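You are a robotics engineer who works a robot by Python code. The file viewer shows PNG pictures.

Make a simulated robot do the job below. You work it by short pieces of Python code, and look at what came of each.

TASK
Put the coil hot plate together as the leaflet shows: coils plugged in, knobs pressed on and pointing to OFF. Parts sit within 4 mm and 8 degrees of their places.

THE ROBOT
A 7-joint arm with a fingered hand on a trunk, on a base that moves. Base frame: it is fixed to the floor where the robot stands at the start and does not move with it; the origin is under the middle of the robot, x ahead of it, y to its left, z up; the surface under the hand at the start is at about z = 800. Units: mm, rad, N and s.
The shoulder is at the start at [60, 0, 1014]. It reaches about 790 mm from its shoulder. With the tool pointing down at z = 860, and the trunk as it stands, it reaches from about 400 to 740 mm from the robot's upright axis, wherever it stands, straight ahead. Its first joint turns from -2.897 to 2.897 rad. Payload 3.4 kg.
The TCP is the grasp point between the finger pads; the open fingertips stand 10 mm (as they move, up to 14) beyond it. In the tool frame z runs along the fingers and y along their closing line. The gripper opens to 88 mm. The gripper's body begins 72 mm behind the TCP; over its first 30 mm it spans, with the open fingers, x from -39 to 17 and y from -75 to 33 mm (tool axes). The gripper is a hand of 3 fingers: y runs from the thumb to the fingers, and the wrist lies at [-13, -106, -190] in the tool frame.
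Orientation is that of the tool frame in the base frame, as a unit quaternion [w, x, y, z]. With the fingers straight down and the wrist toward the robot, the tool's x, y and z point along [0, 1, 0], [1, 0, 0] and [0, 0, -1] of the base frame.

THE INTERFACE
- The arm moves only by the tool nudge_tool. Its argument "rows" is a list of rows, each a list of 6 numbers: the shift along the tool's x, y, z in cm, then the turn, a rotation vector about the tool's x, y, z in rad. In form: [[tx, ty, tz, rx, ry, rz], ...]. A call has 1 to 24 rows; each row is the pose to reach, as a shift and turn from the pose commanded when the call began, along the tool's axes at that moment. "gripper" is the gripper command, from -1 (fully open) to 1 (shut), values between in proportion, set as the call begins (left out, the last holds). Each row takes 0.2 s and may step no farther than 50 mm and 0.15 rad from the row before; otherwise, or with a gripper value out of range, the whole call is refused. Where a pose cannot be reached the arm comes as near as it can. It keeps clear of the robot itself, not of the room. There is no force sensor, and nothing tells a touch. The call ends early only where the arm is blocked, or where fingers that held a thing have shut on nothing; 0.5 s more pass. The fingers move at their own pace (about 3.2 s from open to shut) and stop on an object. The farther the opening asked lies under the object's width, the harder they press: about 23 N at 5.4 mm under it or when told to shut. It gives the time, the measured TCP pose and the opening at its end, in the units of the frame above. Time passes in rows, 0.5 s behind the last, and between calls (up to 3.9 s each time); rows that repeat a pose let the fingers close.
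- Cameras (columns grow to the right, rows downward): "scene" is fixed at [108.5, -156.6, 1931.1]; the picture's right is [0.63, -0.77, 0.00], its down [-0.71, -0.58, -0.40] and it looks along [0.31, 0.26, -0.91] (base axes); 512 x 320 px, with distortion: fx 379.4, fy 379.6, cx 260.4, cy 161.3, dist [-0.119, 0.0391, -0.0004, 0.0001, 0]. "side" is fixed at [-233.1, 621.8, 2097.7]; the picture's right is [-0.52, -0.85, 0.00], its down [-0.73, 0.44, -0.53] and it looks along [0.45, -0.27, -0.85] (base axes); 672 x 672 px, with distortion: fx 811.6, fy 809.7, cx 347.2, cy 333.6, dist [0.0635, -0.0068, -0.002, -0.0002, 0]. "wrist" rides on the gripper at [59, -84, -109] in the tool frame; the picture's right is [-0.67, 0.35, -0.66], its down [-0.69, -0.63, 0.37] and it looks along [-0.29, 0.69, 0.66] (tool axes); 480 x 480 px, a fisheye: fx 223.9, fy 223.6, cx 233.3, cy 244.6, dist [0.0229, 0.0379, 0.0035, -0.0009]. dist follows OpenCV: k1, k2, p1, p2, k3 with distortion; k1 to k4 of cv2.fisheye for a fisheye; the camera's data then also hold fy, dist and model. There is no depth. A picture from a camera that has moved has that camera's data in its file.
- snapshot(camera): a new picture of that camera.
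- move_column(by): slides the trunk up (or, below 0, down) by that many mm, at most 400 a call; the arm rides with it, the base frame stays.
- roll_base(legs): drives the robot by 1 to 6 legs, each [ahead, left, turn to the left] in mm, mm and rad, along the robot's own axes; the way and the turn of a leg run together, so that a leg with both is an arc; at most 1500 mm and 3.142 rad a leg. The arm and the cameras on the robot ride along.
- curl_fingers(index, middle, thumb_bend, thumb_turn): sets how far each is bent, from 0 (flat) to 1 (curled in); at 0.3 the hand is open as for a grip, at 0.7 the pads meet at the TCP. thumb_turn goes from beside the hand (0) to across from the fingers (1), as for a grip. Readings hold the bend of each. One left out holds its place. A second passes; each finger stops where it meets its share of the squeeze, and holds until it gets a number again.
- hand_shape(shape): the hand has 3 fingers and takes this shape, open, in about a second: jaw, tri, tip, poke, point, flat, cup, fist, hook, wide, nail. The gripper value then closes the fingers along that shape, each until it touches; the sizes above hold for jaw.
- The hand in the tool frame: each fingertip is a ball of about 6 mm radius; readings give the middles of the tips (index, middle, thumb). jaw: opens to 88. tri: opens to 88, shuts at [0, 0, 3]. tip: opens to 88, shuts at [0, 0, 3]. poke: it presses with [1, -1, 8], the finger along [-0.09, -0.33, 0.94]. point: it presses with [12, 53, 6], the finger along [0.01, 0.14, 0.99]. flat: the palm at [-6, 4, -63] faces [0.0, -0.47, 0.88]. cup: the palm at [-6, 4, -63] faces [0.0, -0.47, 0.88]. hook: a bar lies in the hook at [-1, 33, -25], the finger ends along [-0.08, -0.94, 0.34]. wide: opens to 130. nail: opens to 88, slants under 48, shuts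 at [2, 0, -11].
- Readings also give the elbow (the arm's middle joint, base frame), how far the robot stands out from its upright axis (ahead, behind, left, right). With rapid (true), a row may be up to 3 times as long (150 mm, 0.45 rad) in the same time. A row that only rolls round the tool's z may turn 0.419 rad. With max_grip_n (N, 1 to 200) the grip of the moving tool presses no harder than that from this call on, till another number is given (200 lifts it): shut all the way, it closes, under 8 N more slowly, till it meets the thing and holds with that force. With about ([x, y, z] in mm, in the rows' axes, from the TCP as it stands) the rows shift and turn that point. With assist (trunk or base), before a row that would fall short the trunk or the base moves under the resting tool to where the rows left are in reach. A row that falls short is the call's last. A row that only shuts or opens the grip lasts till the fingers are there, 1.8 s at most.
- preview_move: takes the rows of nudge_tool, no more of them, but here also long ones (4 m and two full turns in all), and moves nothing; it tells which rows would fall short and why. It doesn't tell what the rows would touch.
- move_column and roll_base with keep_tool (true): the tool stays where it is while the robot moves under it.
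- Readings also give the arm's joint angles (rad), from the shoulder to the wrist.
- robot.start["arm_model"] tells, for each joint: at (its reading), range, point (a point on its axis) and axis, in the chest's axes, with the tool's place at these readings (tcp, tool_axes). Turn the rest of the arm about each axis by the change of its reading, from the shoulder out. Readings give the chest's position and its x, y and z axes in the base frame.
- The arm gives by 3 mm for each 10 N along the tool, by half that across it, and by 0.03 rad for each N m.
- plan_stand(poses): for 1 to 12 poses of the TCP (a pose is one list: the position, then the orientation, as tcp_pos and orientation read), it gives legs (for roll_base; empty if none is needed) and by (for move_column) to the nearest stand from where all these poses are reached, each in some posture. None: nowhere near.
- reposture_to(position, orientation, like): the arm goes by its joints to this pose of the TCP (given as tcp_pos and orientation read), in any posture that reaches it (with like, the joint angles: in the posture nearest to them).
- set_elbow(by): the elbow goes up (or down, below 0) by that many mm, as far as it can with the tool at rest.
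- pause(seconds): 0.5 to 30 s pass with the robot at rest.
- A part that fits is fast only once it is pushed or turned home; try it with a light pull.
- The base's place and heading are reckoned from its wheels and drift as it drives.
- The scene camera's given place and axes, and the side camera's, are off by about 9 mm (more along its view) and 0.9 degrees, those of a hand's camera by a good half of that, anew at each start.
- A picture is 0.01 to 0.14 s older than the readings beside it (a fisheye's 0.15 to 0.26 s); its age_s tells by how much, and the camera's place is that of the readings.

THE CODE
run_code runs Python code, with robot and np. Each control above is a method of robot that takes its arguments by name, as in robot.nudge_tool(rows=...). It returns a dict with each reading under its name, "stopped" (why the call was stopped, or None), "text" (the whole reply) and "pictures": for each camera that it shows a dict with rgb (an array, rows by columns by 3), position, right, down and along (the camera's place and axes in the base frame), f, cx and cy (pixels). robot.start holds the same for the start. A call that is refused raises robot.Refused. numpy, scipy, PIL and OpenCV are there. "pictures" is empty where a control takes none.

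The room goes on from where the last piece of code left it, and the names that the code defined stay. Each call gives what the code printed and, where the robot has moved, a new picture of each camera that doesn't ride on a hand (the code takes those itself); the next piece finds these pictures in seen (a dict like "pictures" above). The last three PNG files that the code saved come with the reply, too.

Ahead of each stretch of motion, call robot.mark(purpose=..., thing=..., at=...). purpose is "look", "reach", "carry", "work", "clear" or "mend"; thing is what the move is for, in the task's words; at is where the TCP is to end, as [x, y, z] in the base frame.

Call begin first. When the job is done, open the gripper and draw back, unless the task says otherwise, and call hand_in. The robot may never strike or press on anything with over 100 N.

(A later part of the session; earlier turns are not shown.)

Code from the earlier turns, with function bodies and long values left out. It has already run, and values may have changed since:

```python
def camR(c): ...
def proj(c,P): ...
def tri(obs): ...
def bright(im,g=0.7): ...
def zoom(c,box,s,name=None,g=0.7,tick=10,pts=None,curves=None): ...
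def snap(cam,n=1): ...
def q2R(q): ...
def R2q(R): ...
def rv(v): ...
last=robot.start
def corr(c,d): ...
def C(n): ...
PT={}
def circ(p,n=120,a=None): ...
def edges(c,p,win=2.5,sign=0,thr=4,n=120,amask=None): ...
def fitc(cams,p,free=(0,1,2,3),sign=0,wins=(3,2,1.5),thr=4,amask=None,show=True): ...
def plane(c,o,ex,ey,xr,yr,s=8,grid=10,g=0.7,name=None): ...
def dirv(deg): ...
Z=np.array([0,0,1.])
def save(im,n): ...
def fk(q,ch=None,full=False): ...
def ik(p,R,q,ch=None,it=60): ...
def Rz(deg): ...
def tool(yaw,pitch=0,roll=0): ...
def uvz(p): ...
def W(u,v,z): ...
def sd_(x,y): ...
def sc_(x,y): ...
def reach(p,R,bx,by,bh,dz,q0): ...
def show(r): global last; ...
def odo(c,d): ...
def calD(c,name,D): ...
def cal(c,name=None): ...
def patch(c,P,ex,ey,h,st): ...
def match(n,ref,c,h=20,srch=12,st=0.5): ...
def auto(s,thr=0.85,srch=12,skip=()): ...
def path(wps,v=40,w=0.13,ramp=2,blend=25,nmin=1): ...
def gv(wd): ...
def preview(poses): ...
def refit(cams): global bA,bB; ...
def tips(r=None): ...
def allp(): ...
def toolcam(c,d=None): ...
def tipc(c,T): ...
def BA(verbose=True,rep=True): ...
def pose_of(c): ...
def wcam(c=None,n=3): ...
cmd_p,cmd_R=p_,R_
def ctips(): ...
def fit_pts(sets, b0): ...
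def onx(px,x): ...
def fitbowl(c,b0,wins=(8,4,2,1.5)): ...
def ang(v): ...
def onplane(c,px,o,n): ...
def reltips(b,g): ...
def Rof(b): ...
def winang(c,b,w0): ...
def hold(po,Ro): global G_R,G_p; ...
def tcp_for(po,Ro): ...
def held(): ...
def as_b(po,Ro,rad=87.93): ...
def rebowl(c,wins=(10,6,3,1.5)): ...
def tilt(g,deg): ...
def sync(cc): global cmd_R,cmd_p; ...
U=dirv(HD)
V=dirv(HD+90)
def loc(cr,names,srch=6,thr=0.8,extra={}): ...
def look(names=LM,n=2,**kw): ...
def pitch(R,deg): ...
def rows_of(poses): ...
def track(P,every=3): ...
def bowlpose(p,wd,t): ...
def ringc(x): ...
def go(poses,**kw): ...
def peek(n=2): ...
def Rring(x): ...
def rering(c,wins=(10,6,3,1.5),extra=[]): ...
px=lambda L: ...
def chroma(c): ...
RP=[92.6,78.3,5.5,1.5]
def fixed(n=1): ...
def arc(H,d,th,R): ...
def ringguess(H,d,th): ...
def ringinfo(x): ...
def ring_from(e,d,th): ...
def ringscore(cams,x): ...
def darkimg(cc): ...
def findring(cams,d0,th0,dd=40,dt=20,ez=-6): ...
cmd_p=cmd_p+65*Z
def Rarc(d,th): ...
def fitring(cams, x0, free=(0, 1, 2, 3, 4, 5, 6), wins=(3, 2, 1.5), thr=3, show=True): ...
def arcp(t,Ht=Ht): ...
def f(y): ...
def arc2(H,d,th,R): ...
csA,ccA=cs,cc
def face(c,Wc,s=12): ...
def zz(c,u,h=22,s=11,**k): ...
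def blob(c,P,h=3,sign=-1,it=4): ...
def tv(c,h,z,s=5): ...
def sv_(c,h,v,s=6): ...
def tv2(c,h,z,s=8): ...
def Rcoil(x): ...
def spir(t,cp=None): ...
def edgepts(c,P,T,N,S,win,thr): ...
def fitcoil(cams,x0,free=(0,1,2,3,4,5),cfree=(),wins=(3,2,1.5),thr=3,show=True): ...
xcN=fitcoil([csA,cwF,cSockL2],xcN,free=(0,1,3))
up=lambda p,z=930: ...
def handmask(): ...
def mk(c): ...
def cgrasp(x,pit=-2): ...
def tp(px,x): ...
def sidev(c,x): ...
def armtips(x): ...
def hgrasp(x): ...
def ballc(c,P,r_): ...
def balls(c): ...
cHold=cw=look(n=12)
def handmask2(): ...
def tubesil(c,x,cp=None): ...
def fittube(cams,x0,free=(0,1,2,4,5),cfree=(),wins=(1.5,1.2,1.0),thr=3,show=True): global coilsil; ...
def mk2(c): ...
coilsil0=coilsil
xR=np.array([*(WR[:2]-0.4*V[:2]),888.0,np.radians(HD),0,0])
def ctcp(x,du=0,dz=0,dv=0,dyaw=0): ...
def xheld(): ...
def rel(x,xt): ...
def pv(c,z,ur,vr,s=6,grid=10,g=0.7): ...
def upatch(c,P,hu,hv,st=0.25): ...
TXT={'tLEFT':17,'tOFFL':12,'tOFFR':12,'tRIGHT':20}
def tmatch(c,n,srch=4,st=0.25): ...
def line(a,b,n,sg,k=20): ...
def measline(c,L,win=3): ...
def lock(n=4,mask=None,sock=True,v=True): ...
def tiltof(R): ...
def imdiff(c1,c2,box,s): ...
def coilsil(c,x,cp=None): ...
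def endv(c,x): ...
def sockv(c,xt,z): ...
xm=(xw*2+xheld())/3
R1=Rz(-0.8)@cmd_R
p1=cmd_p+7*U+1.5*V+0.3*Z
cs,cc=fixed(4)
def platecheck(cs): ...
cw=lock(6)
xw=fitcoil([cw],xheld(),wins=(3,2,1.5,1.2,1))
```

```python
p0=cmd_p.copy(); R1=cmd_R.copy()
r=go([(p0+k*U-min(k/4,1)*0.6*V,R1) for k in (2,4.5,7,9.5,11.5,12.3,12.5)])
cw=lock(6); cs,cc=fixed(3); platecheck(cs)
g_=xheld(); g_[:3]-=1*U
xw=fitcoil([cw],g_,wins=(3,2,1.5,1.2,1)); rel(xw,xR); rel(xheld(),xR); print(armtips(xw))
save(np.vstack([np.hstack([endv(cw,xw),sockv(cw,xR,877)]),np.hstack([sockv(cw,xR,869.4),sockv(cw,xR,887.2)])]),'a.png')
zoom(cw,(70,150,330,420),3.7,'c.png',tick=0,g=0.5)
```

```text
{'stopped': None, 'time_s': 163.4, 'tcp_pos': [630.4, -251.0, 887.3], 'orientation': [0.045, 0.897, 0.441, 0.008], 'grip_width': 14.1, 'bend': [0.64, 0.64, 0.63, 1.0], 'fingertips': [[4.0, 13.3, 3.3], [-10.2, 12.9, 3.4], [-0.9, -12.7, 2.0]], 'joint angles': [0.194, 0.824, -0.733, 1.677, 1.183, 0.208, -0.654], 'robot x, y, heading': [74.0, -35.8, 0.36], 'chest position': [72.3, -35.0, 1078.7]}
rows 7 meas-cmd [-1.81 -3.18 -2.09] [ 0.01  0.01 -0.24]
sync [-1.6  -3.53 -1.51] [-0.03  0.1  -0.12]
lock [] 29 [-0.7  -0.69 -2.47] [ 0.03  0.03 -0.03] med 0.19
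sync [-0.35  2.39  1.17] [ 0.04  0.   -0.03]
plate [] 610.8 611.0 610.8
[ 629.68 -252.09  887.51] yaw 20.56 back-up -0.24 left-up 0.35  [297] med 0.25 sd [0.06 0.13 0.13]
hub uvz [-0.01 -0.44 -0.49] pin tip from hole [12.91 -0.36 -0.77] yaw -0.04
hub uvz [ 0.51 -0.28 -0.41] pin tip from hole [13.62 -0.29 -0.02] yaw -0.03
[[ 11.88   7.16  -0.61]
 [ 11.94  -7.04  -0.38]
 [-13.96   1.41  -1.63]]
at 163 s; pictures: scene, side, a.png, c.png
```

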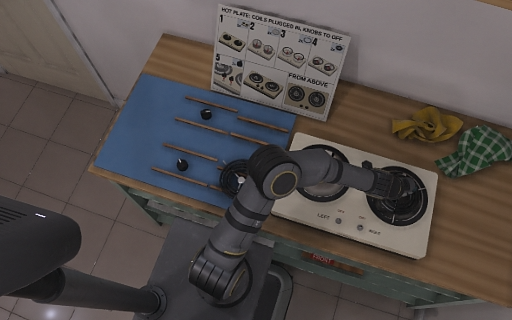

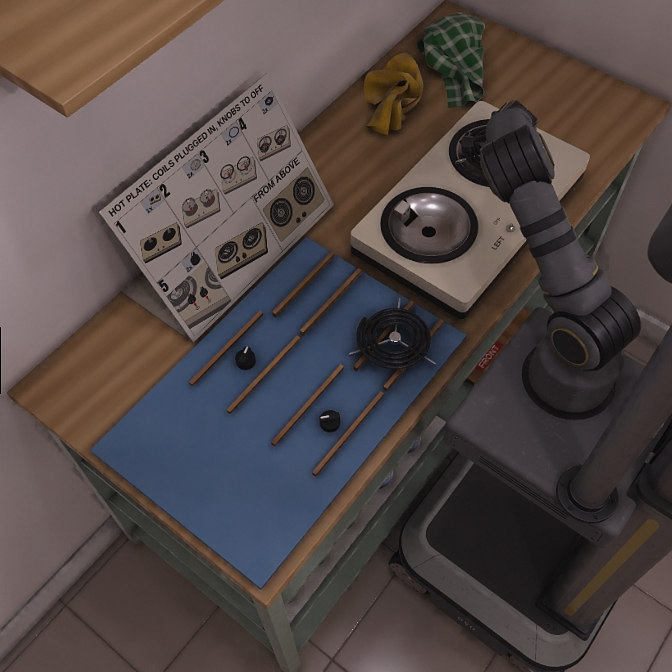

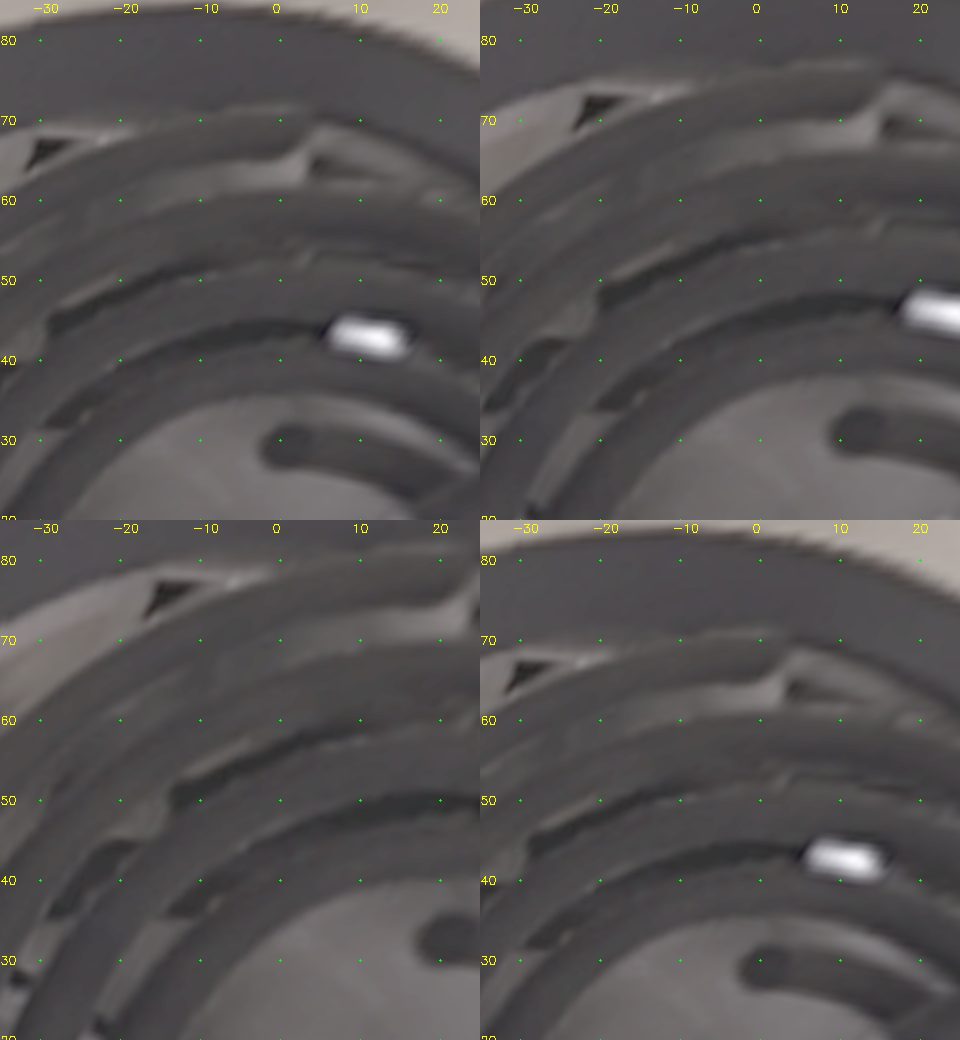

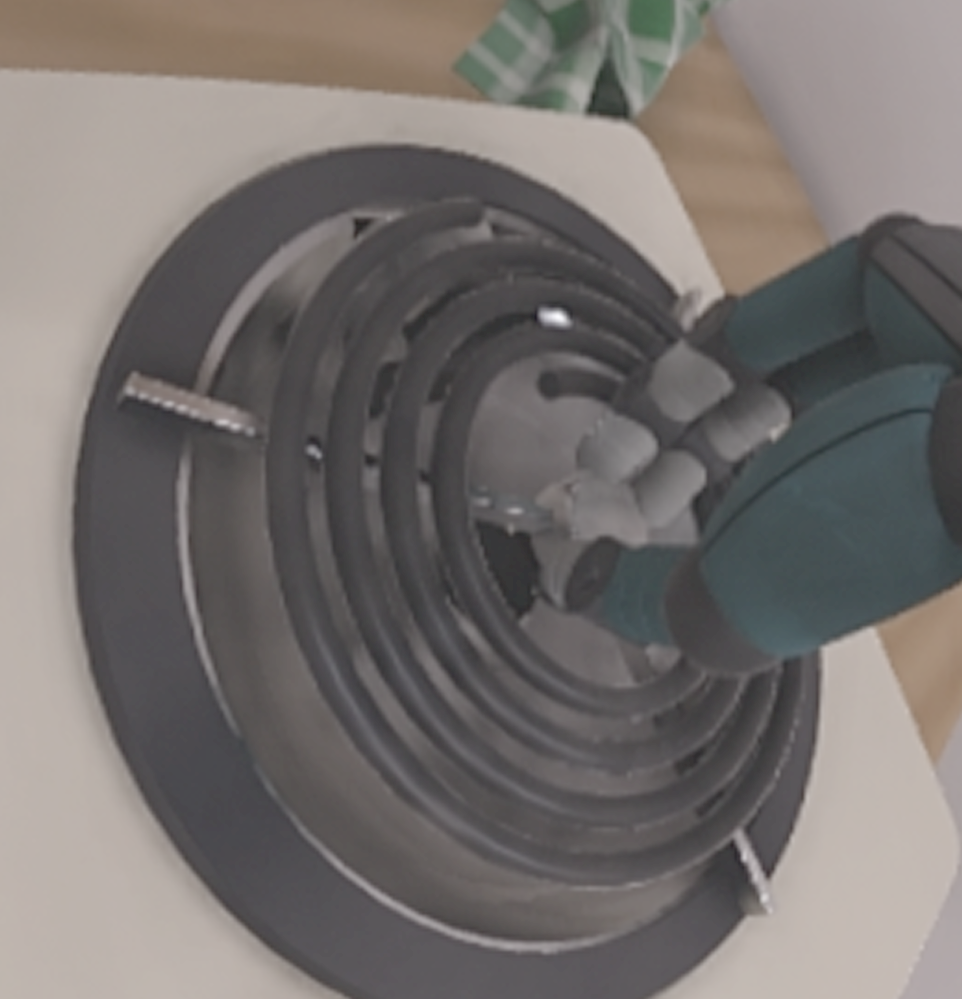

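```python
p0=cmd_p.copy(); R1=cmd_R.copy(); xin=xw.copy()
r=go([(p0+k*U,R1) for k in (1.5,2.2,2.2)])
cw=lock(6); xin2=fitcoil([cw],xin,wins=(2,1.5,1.2,1)); rel(xin2,xR); print('hand',uvz(cmd_p-p0)); cs1,cc1=fixed(4); platecheck(cs1); cw1=cw
p1=cmd_p.copy(); R1=cmd_R.copy()
r=go([(p1-k*U,R1) for k in (3,5.5,7,7.5,7.5)],gripper=1,max_grip_n=8)
cw=lock(6); xw=fitcoil([cw],xin,wins=(3,2,1.5,1.2,1)); rel(xw,xR); print('hand',uvz(cmd_p-p0)); print(armtips(xw)); cs,cc=fixed(4)
save(np.hstack([zoom(cw1,(70,150,330,420),2.5,tick=0,g=0.5),zoom(cw,(70,150,330,420),2.5,tick=0,g=0.5)]),'c.png')
save(imdiff(cc1,cc,(360,150,440,230),10),'a.png')
```

```text
{'stopped': None, 'time_s': 164.3, 'tcp_pos': [630.9, -251.5, 888.5], 'orientation': [0.046, 0.896, 0.441, 0.008], 'grip_width': 14.1, 'bend': [0.65, 0.64, 0.63, 1.0], 'fingertips': [[4.6, 11.6, 3.1], [-10.2, 12.9, 3.4], [-0.9, -12.7, 2.0]], 'joint angles': [0.187, 0.829, -0.738, 1.674, 1.18, 0.208, -0.646], 'robot x, y, heading': [74.0, -35.8, 0.36], 'chest position': [72.7, -35.8, 1078.5]}
rows 3 meas-cmd [-1.43 -3.31 -0.56] [-0.1  -0.15 -0.05]
sync [-1.17 -2.97 -0.32] [ 0.01  0.01 -0.13]
lock [] 31 [-1.49 -1.22 -0.6 ] [-0.04 -0.    0.04] med 0.21
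sync [ 1.18  1.67 -0.15] [-0.02  0.    0.05]
[ 630.84 -252.8   886.75] yaw 20.75 back-up 0.20 left-up 0.48  [297] med 0.25 sd [0.05 0.12 0.12]
hub uvz [ 0.82 -1.51 -1.25] pin tip from hole [13.89 -1.18 -1.01] yaw 0.15
hand [ 1.76 -1.22 -0.47]
plate [] 610.8 611.0 610.8
{'stopped': None, 'time_s': 165.6, 'tcp_pos': [629.9, -249.0, 888.0], 'orientation': [0.046, 0.896, 0.442, 0.009], 'grip_width': 14.8, 'bend': [0.63, 0.62, 0.64, 1.0], 'fingertips': [[5.6, 14.3, 3.5], [-8.6, 14.0, 2.9], [-0.5, -12.5, 2.3]], 'joint angles': [0.211, 0.803, -0.709, 1.689, 1.19, 0.192, -0.684], 'robot x, y, heading': [74.2, -35.8, 0.36], 'chest position': [74.0, -35.7, 1079.5]}
rows 5 meas-cmd [ 4.58  3.12 -0.59] [-0.04 -0.26  0.14]
sync [4.75 2.04 0.48] [-0.07 -0.29  0.29]
lock [] 30 [-0.41 -0.54 -0.45] [ 0.04  0.01 -0.  ] med 0.22
sync [0.26 0.72 0.14] [ 0.02  0.03 -0.03]
[ 630.46 -252.31  886.85] yaw 20.71 back-up 0.25 left-up 0.44  [294] med 0.28 sd [0.06 0.12 0.13]
hub uvz [ 0.64 -0.91 -1.15] pin tip from hole [13.72 -0.65 -0.86] yaw 0.11
hand [-0.08 -0.4   0.15]
[[ 12.41   8.22   0.02]
 [ 12.51  -5.96   1.05]
 [-14.17   1.21  -1.13]]
at 166 s; pictures: scene, side, c.png, a.png
```

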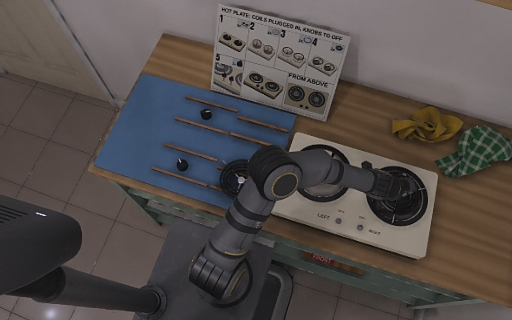

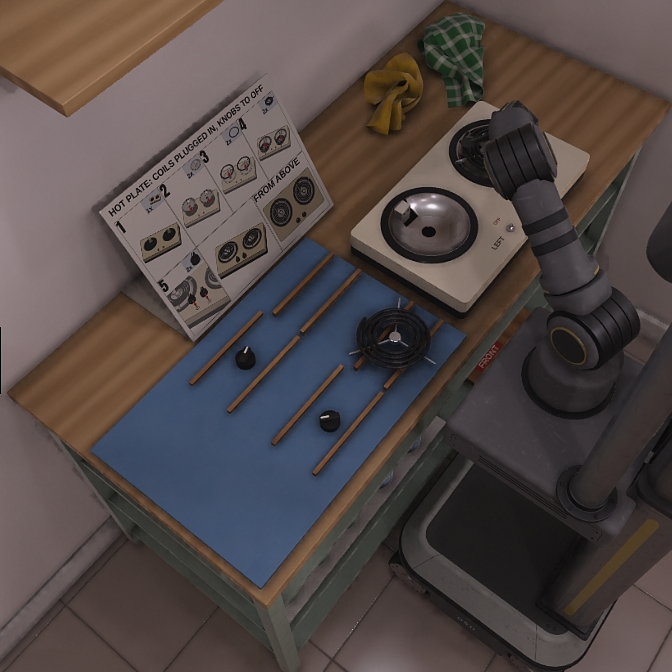

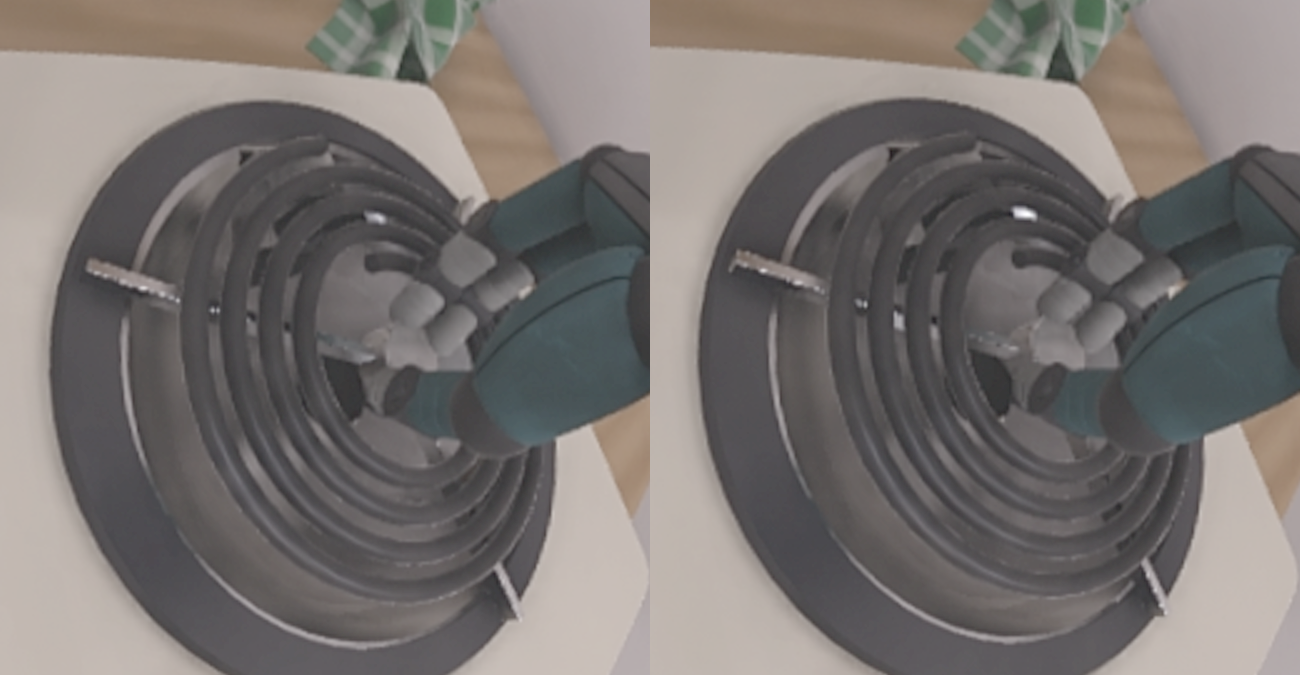

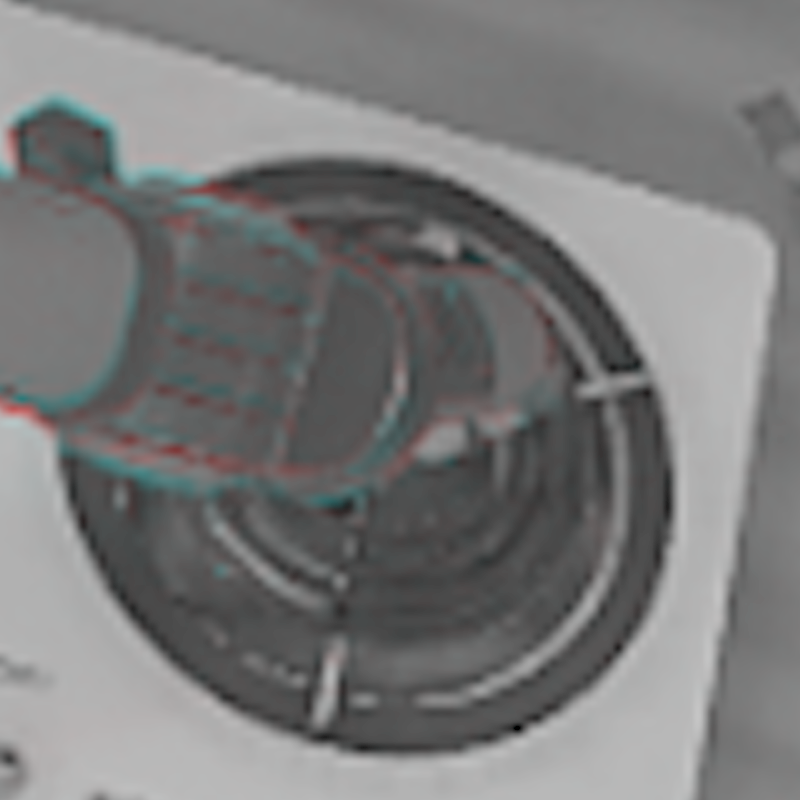

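```python
p1=cmd_p.copy(); R1=cmd_R.copy()
r=go([(p1-k*U,R1) for k in (2,2.8,2.8)])
cw=lock(6); xw=fitcoil([cw],xin,wins=(3,2,1.5,1.2,1)); rel(xw,xR); rel(xheld(),xR); print('hand',uvz(cmd_p-p0)); print(armtips(xw)); cs,cc=fixed(4)
save(np.hstack([zoom(cw1,(70,150,330,420),2.5,tick=0,g=0.5),zoom(cw,(70,150,330,420),2.5,tick=0,g=0.5)]),'c.png')
save(imdiff(cc1,cc,(360,150,440,230),10),'a.png')
```

```text
{'stopped': None, 'time_s': 166.3, 'tcp_pos': [628.1, -250.8, 890.1], 'orientation': [0.046, 0.895, 0.444, 0.011], 'grip_width': 15.1, 'bend': [0.62, 0.62, 0.63, 1.0], 'fingertips': [[6.3, 15.3, 4.5], [-8.8, 14.7, 2.9], [0.9, -12.0, 1.9]], 'joint angles': [0.22, 0.791, -0.695, 1.7, 1.196, 0.182, -0.702], 'robot x, y, heading': [74.1, -35.8, 0.36], 'chest position': [74.5, -35.7, 1079.5]}
rows 3 meas-cmd [ 0.38 -0.45  0.9 ] [ 0.11 -0.2   0.14]
sync [0.43 0.07 1.02] [-0.01 -0.11  0.13]
lock [] 28 [-1.29 -0.87 -0.52] [ 0.03  0.03 -0.02] med 0.22
sync [ 0.7   1.49 -0.32] [ 0.04  0.01 -0.02]
[ 629.67 -251.83  887.52] yaw 20.90 back-up 0.50 left-up 0.51  [286] med 0.21 sd [0.05 0.13 0.13]
hub uvz [ 0.07 -0.19 -0.48] pin tip from hole [13.22  0.33  0.11] yaw 0.30
hub uvz [-0.74  0.37  0.44] pin tip from hole [12.47  0.66  1.19] yaw 0.27
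hand [-1.27  0.66  0.85]
[[ 12.9    8.54  -0.9 ]
 [ 12.61  -6.51   1.16]
 [-14.35   2.29  -0.71]]
at 166 s; pictures: scene, side, c.png, a.png
```

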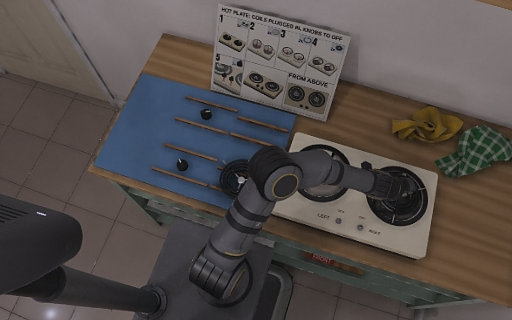

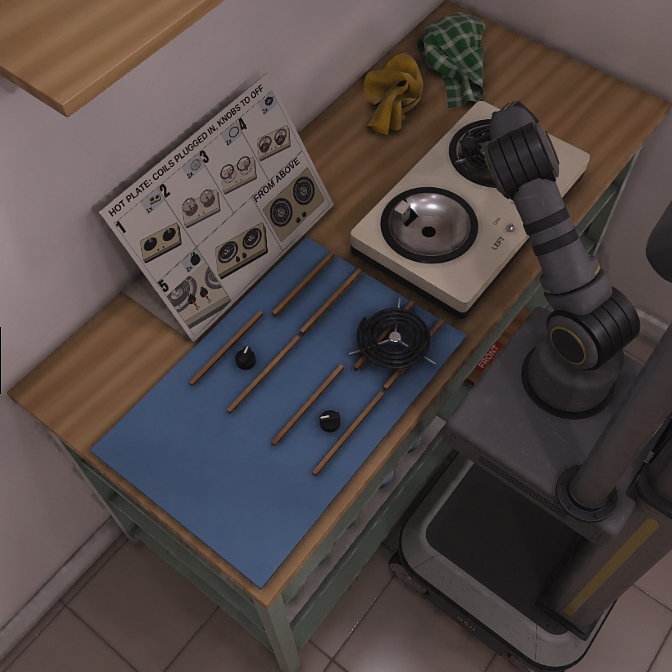

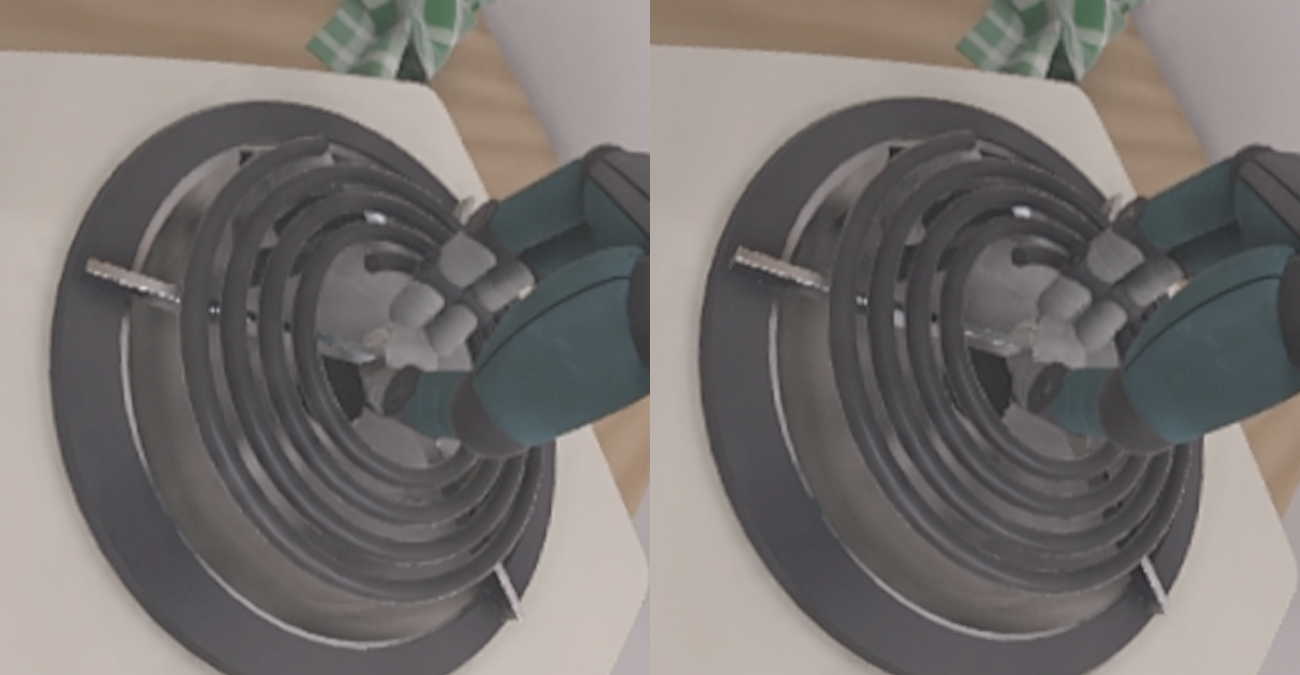

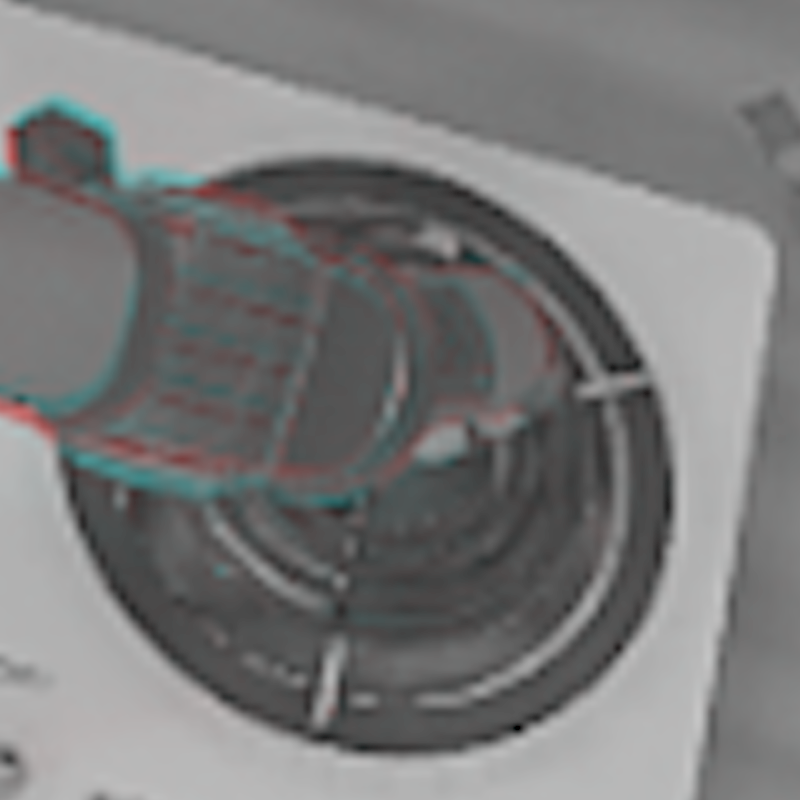

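```python
g_=xcN.copy(); g_[:2]+=[4,2]
xcN=fitcoil([cs,cc],g_,free=(0,1,3),wins=(3,2,1.5,1.2)); fitcoil([cs,cc,cHold],xcN,wins=(1.5,1.2))
fitc([cs,cc],[*xcN[:3],10.8],free=(0,1,2),sign=-1)
save(zz(cs,proj(cs,xcN[:3]),55,8,tick=0,curves=[coilsil(cs,xcN)[0]]),'a.png')
def hgrasp(x):
    R=tool(np.degrees(x[3])-58,-3); return x[:3]-R@[-1.2,0,0]-0.3*Z,R
pg,Rg=hgrasp(xcN); print(pg)
wps=[(cmd_p+3*U+25*Z,cmd_R),(np.array([530,-20,918]),tool(-35,-4)),(pg+[25,-25,75],Rg),(pg+40*Z,Rg),(pg+15*Z,Rg)]
P=path(wps,v=42,ramp=3,blend=20); print(len(P)); track(P); preview(P)
```

```text
[384.43 149.07 834.8 ] yaw 22.20 back-up 0.00 left-up 0.00  [418, 282] med 0.34 sd [0.1 0.1 0. ]
[384.73 148.45 834.12] yaw 22.28 back-up 0.79 left-up -0.03  [414, 285, 230] med 0.38 sd [0.09 0.11 0.09]
[388.21 148.89 835.64  10.8 ] [] n [120, 119] med 0.10
[385.13 150.05 834.5 ]
17
1 [ 0.17  0.79 -0.75  1.71  1.17  0.21 -0.65] 0.0
4 [-0.14  0.65 -0.91  1.95  1.1   0.16 -0.52] 0.0
7 [-0.78  0.68 -1.26  2.22  1.05  0.18 -0.22] 0.0
10 [-1.39  0.97 -1.51  2.4   1.04  0.4   0.18] 0.0
13 [-1.85  1.26 -1.57  2.44  0.96  0.72  0.65] 0.0
16 [-1.94  1.35 -1.37  2.41  1.05  0.72  0.84] 0.0
17 [-1.94  1.36 -1.35  2.41  1.06  0.71  0.85] 0.0
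17 every row is in reach
fingertips at the last pose, as now bent (base frame): [[398.0, 144.0, 845.0], [389.0, 131.0, 846.0], [373.0, 155.0, 846.0]]
at 166 s; pictures: scene, side, a.png
```

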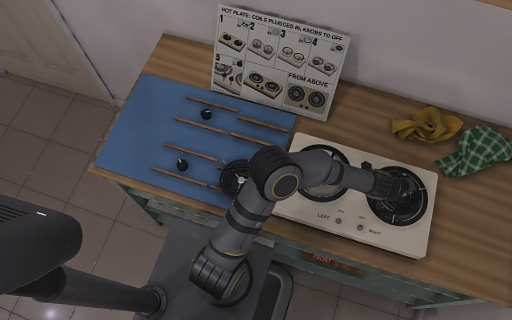

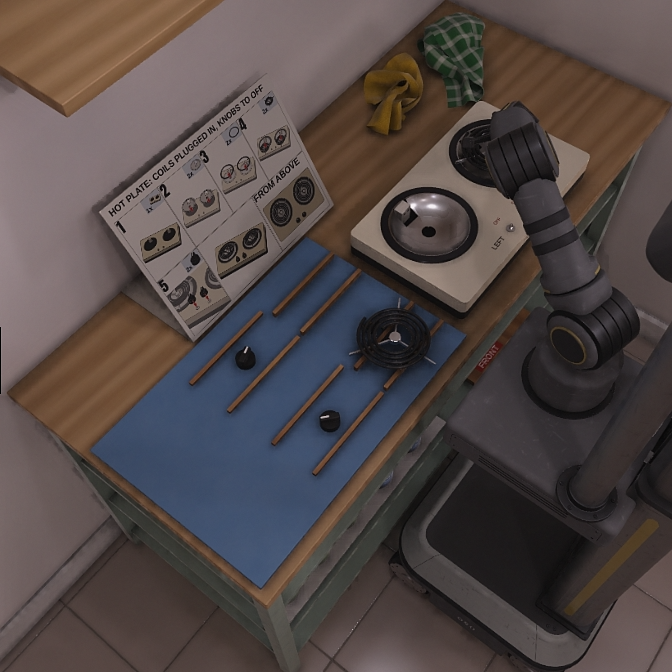

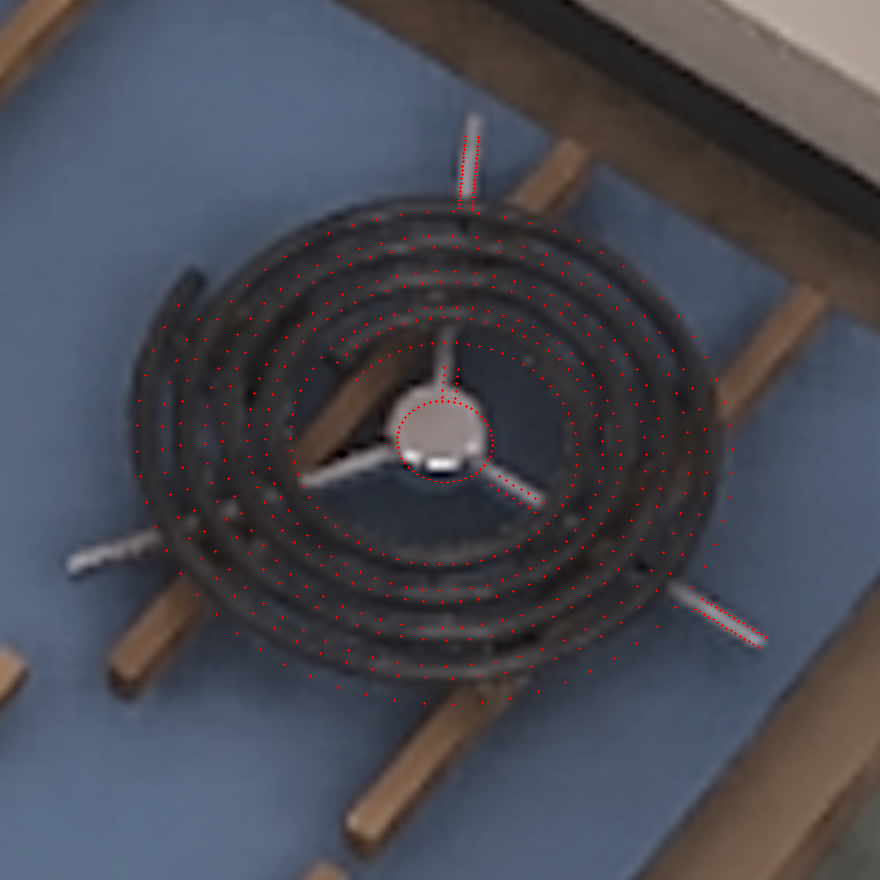

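```python
def fitcoil0(cams,x0,**k):
    global coilsil
    keep=coilsil; coilsil=coilsil0
    try: return fitcoil(cams,x0,**k)
    finally: coilsil=keep
xcN=fitcoil0([cs,cc,cHold],np.array([388.6,148.7,834.8,np.radians(20),0,0]),free=(0,1,3),wins=(2,1.5))
pg,Rg=hgrasp(xcN); print(pg)
robot.mark(purpose='clear',thing='coil',at=[float(v) for v in cmd_p+25*Z])
p1=cmd_p.copy()
r=go([(p1+3*U,cmd_R),(p1+3.5*U+1.5*Z,cmd_R),(p1+3.5*U+5*Z,cmd_R)],gripper=gv(24))
robot.mark(purpose='reach',thing='coil',at=[float(v) for v in pg])
wps=[(cmd_p+20*Z,cmd_R),(np.array([530,-20,918]),tool(-35,-4)),(pg+[25,-25,75],Rg),(pg+40*Z,Rg),(pg+15*Z,Rg)]
P=path(wps,v=42,ramp=3,blend=20)
r=go(P)
cw=look(n=3); cs,cc=fixed(4)
xw=fitcoil0([mk(cw)],xcN,wins=(5,3,2,1.5)); xw[4:]=0; xw=fitcoil([mk(cw)],xw,free=(0,1,2,3),wins=(1.5,1.2,1)); print(armtips(xw))
x_=fitcoil0([cs,cc],xR,wins=(2,1.5)); rel(x_,xR); fitc([cs,cc],[*xR[:3],10.8],free=(0,1,2),sign=0,wins=(2,1.5))
fitring([cs,cc],[630,-251.8,876,*RP,0,0],free=(0,1,2,7,8),wins=(3,2,1.5))
zoom(cw,(0,0,480,480),2,'c.png',tick=0,g=0.5)
zoom(cs,(430,90,560,210),8,'a.png',tick=0)
```

```text
[388.3  148.66 834.8 ] yaw 20.60 back-up 0.00 left-up 0.00  [306, 220, 185] med 0.28 sd [0.09 0.08 0.  ]
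[389.02 149.62 834.5 ]
{'stopped': None, 'time_s': 167.3, 'tcp_pos': [628.3, -251.2, 893.1], 'orientation': [0.045, 0.896, 0.442, 0.009], 'grip_width': 21.6, 'bend': [0.58, 0.58, 0.6, 1.0], 'fingertips': [[5.7, 20.1, 4.0], [-9.5, 19.0, 3.8], [1.2, -16.0, 1.2]], 'joint angles': [0.195, 0.798, -0.731, 1.695, 1.175, 0.204, -0.665], 'robot x, y, heading': [74.0, -35.8, 0.36], 'chest position': [73.8, -34.3, 1078.9]}
rows 3 meas-cmd [-3.82 -3.64 -1.8 ] [ 0.08  0.15 -0.24]
{'stopped': None, 'time_s': 171.6, 'tcp_pos': [385.5, 148.0, 849.2], 'orientation': [0.022, 0.896, 0.443, 0.008], 'grip_width': 23.7, 'bend': [0.59, 0.58, 0.58, 1.0], 'fingertips': [[5.1, 17.3, 3.8], [-9.5, 19.0, 3.8], [0.4, -17.7, 1.4]], 'joint angles': [-1.908, 1.363, -1.353, 2.391, 1.054, 0.731, 0.852], 'robot x, y, heading': [74.1, -35.8, 0.36], 'chest position': [73.1, -35.0, 1078.1]}
rows 16 meas-cmd [-3.52 -1.62 -0.3 ] [-0.03  0.44  0.01]
loc ['lcL', 'lcR'] [ 0.12 -0.6  -0.9 ] [-0.16 -0.01 -0.03] res 0.22
sync [-1.17 -2.32 -0.01] [-0.09  0.35  0.02]
[390.38 147.82 833.62] yaw 20.81 back-up 0.31 left-up -0.28  [189] med 0.20 sd [0.08 0.11 0.15]
[390.59 147.71 833.45] yaw 20.53 back-up 0.00 left-up 0.00  [174] med 0.20 sd [0.09 0.12 0.15]
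[[ 15.43   3.66  13.06]
 [ 17.66 -10.87  13.22]
 [-19.46  -2.32  13.79]]
[ 629.67 -251.32  888.12] yaw 20.70 back-up -0.13 left-up 0.47  [272, 242] med 0.29 sd [0.35 0.31 0.48]
hub uvz [0.24 0.29 0.12] pin tip from hole [13.2   0.56 -0.02] yaw 0.10
[ 631.34 -252.99  885.61   10.8 ] [] n [111, 108] med 0.21
[ 629.27 -251.27  877.15   92.6    78.3     5.5     1.5 ] [ 0.32 -0.05] 876 med 0.17 bias -0.23 sd [0.17 0.15 0.25]
at 172 s; pictures: scene, side, c.png, a.png
```

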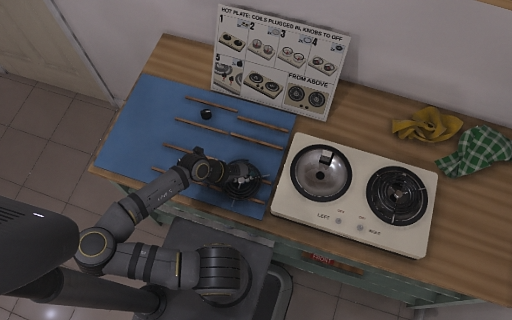

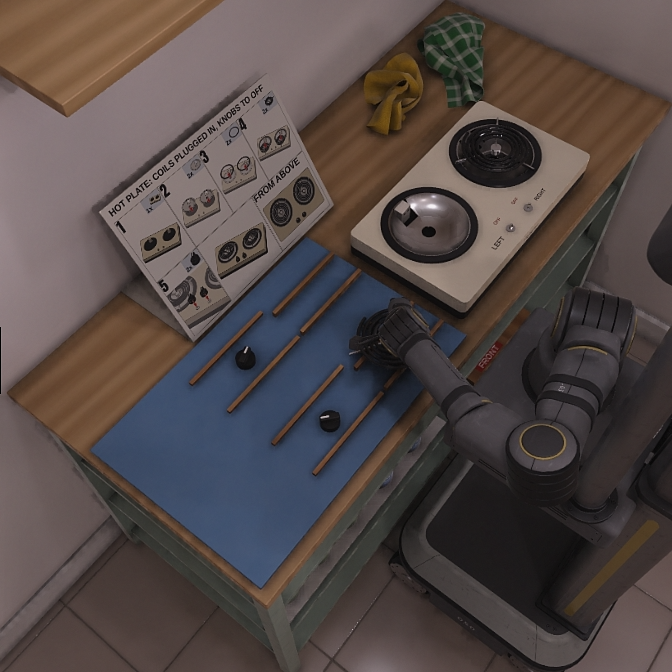

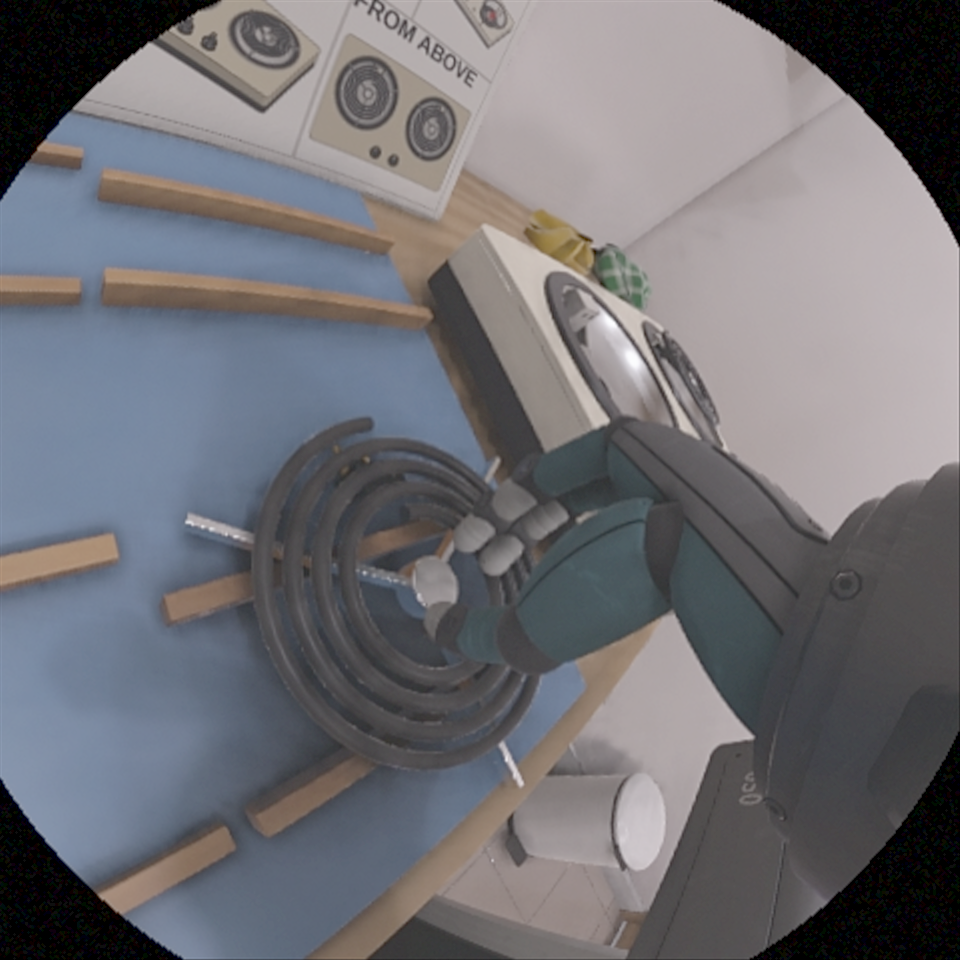

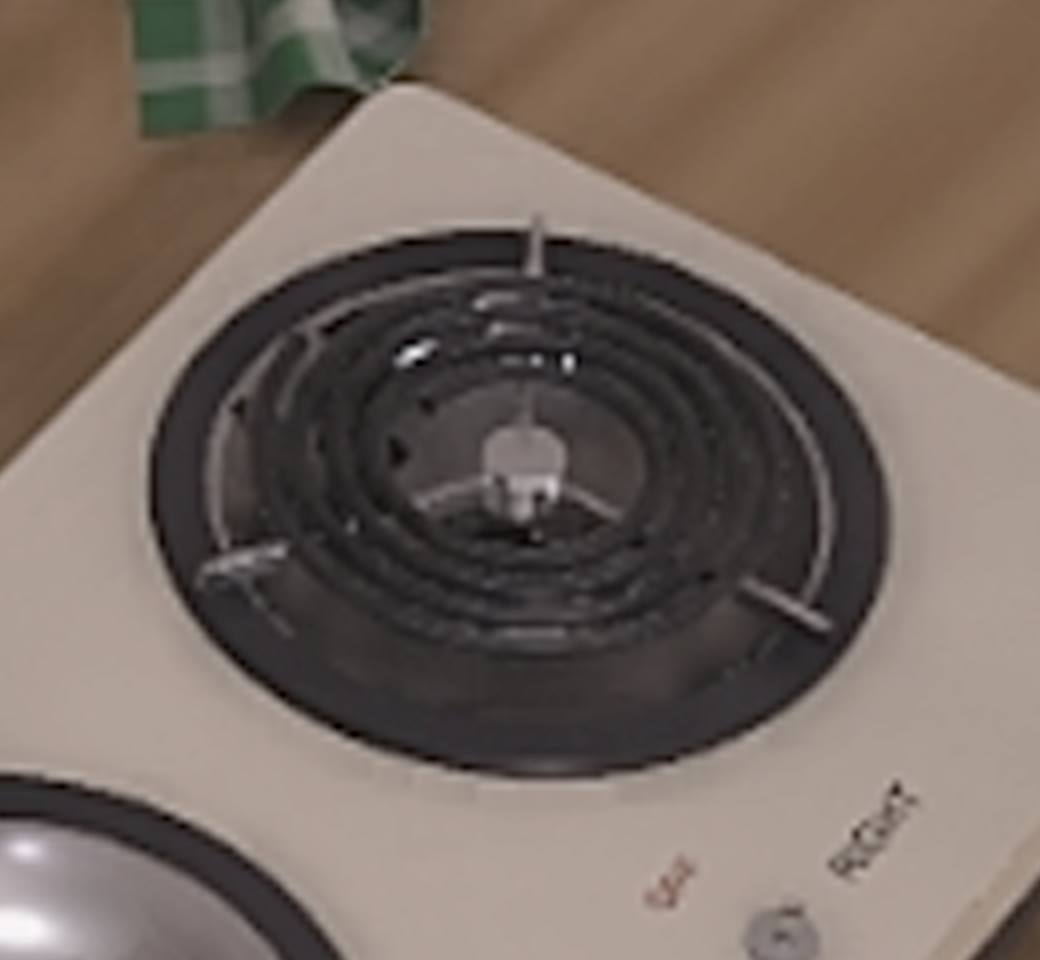

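```python
print(last['elbow'])
xcN=xw.copy(); pg,Rg=hgrasp(xcN); print(pg-cmd_p)
r=go(path([(pg+9*Z,Rg),(pg+5*Z,Rg)],v=6,ramp=1,blend=2))
cw=look(n=3)
xw=fitcoil0([mk(cw)],xcN,free=(0,1,2,3),wins=(4,3,2,1.5)); xw=fitcoil([mk(cw)],xw,free=(0,1,2,3),wins=(1.5,1.2,1))
print(armtips(xw)); print(hgrasp(xw)[0]-cmd_p)
zoom(cw,(170,210,310,350),7,'c.png',tick=0,g=0.5)
```

```text
[-8.4, 203.8, 1124.6]
[  3.46   1.37 -16.35]
{'stopped': None, 'time_s': 172.7, 'tcp_pos': [389.8, 149.4, 837.8], 'orientation': [0.024, 0.897, 0.442, 0.014], 'grip_width': 23.7, 'bend': [0.59, 0.6, 0.58, 1.0], 'fingertips': [[6.4, 16.9, 3.6], [-9.1, 17.0, 2.7], [0.4, -17.7, 1.4]], 'joint angles': [-1.888, 1.375, -1.312, 2.377, 1.08, 0.702, 0.864], 'robot x, y, heading': [74.1, -35.8, 0.36], 'chest position': [72.8, -34.9, 1078.2]}
rows 4 meas-cmd [-1.52  0.73 -0.35] [ 0.07 -0.28 -0.06]
loc ['lcL', 'lcR'] [ 0.45 -0.23 -0.28] [-0.05 -0.05 -0.05] res 0.17
sync [-1.66  1.37  1.8 ] [ 0.16 -0.17 -0.07]
[388.61 149.41 833.8 ] yaw 20.52 back-up 0.00 left-up 0.00  [176] med 0.20 sd [0.06 0.1  0.12]
[388.8  149.26 833.79] yaw 20.31 back-up 0.00 left-up 0.00  [150] med 0.19 sd [0.08 0.11 0.13]
[[ 16.98   8.2    3.49]
 [ 17.61  -7.29   4.33]
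 [-17.44   0.9    3.83]]
[-0.13  0.17 -6.46]
at 173 s; pictures: scene, side, c.png
```

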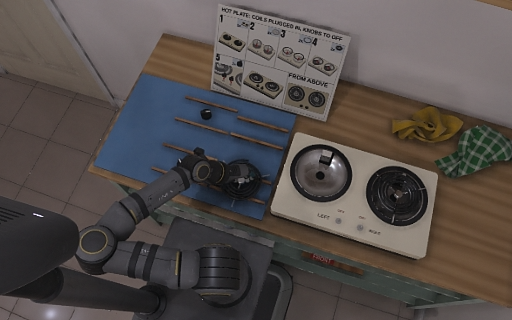

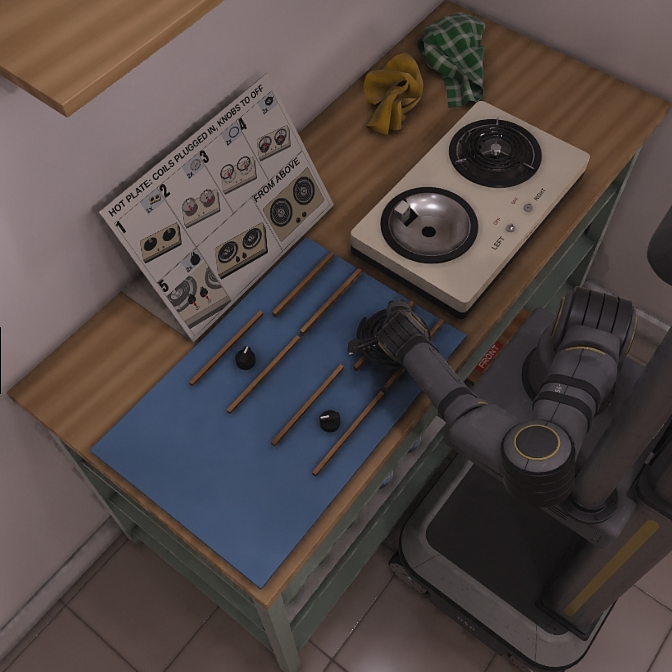

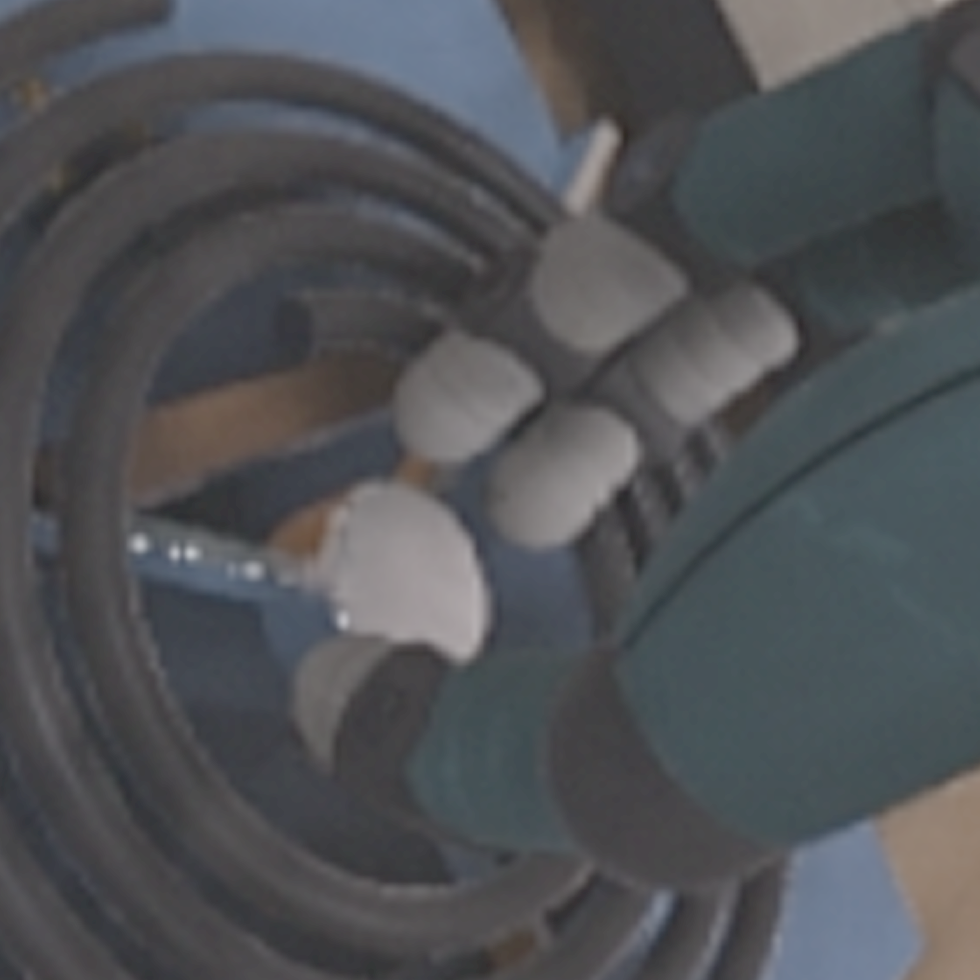

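```python
xcN=xw.copy(); pg,Rg=hgrasp(xcN); pg=pg-0.4*Rg[:,0]
r=go([(pg+2.5*Z,Rg)])
r=go([(pg,Rg),(pg-1.3*Z,Rg),(pg-1.3*Z,Rg)],gripper=1,max_grip_n=3)
cw=look(n=3); xw=fitcoil0([mk2(cw)],xcN,free=(0,1,2,3)); xw=fitcoil([mk2(cw)],xw,free=(0,1,2,3),wins=(1.5,1.2,1)); T=armtips(xw); print(T)
zoom(cw,(200,245,280,325),12,'c.png',tick=0,g=0.5,curves=balls(cw)+[circ([*xw[:3],10.65])],pts=ctips())
```

```text
{'stopped': None, 'time_s': 173.6, 'tcp_pos': [390.0, 149.6, 836.1], 'orientation': [0.027, 0.898, 0.44, 0.011], 'grip_width': 21.3, 'bend': [0.6, 0.62, 0.61, 1.0], 'fingertips': [[5.2, 17.0, 3.6], [-9.3, 15.2, 2.3], [-0.5, -18.3, 3.0]], 'joint angles': [-1.883, 1.386, -1.306, 2.365, 1.075, 0.707, 0.878], 'robot x, y, heading': [74.1, -35.8, 0.36], 'chest position': [72.5, -35.2, 1078.3]}
rows 1 meas-cmd [ 0.71 -0.29  0.11] [-0.38 -0.12 -0.1 ]
{'stopped': None, 'time_s': 174.6, 'tcp_pos': [389.5, 149.6, 835.4], 'orientation': [0.029, 0.898, 0.44, 0.013], 'grip_width': 16.3, 'bend': [0.64, 0.64, 0.63, 1.0], 'fingertips': [[6.0, 13.0, 3.0], [-8.7, 12.7, 1.5], [-0.1, -14.8, 2.8]], 'joint angles': [-1.881, 1.389, -1.297, 2.363, 1.077, 0.702, 0.883], 'robot x, y, heading': [74.1, -35.8, 0.36], 'chest position': [72.3, -35.4, 1078.4]}
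rows 3 meas-cmd [ 0.21 -0.29  3.21] [-0.49 -0.43 -0.1 ]
loc ['lcL', 'lcR'] [ 0.3  -0.1  -0.27] [-0.03 -0.03 -0.04] res 0.24
sync [ 2.49 -0.78  2.75] [-0.45 -0.43  0.01]
[390.51 147.29 833.53] yaw 20.57 back-up 0.00 left-up 0.00  [166] med 0.29 sd [0.07 0.1  0.11]
[390.69 147.17 833.67] yaw 20.23 back-up 0.00 left-up 0.00  [168] med 0.21 sd [0.08 0.1  0.11]
[[ 12.53   8.67  -0.91]
 [ 12.67  -6.03   0.6 ]
 [-14.98   1.56  -2.45]]
at 175 s; pictures: scene, side, c.png
```

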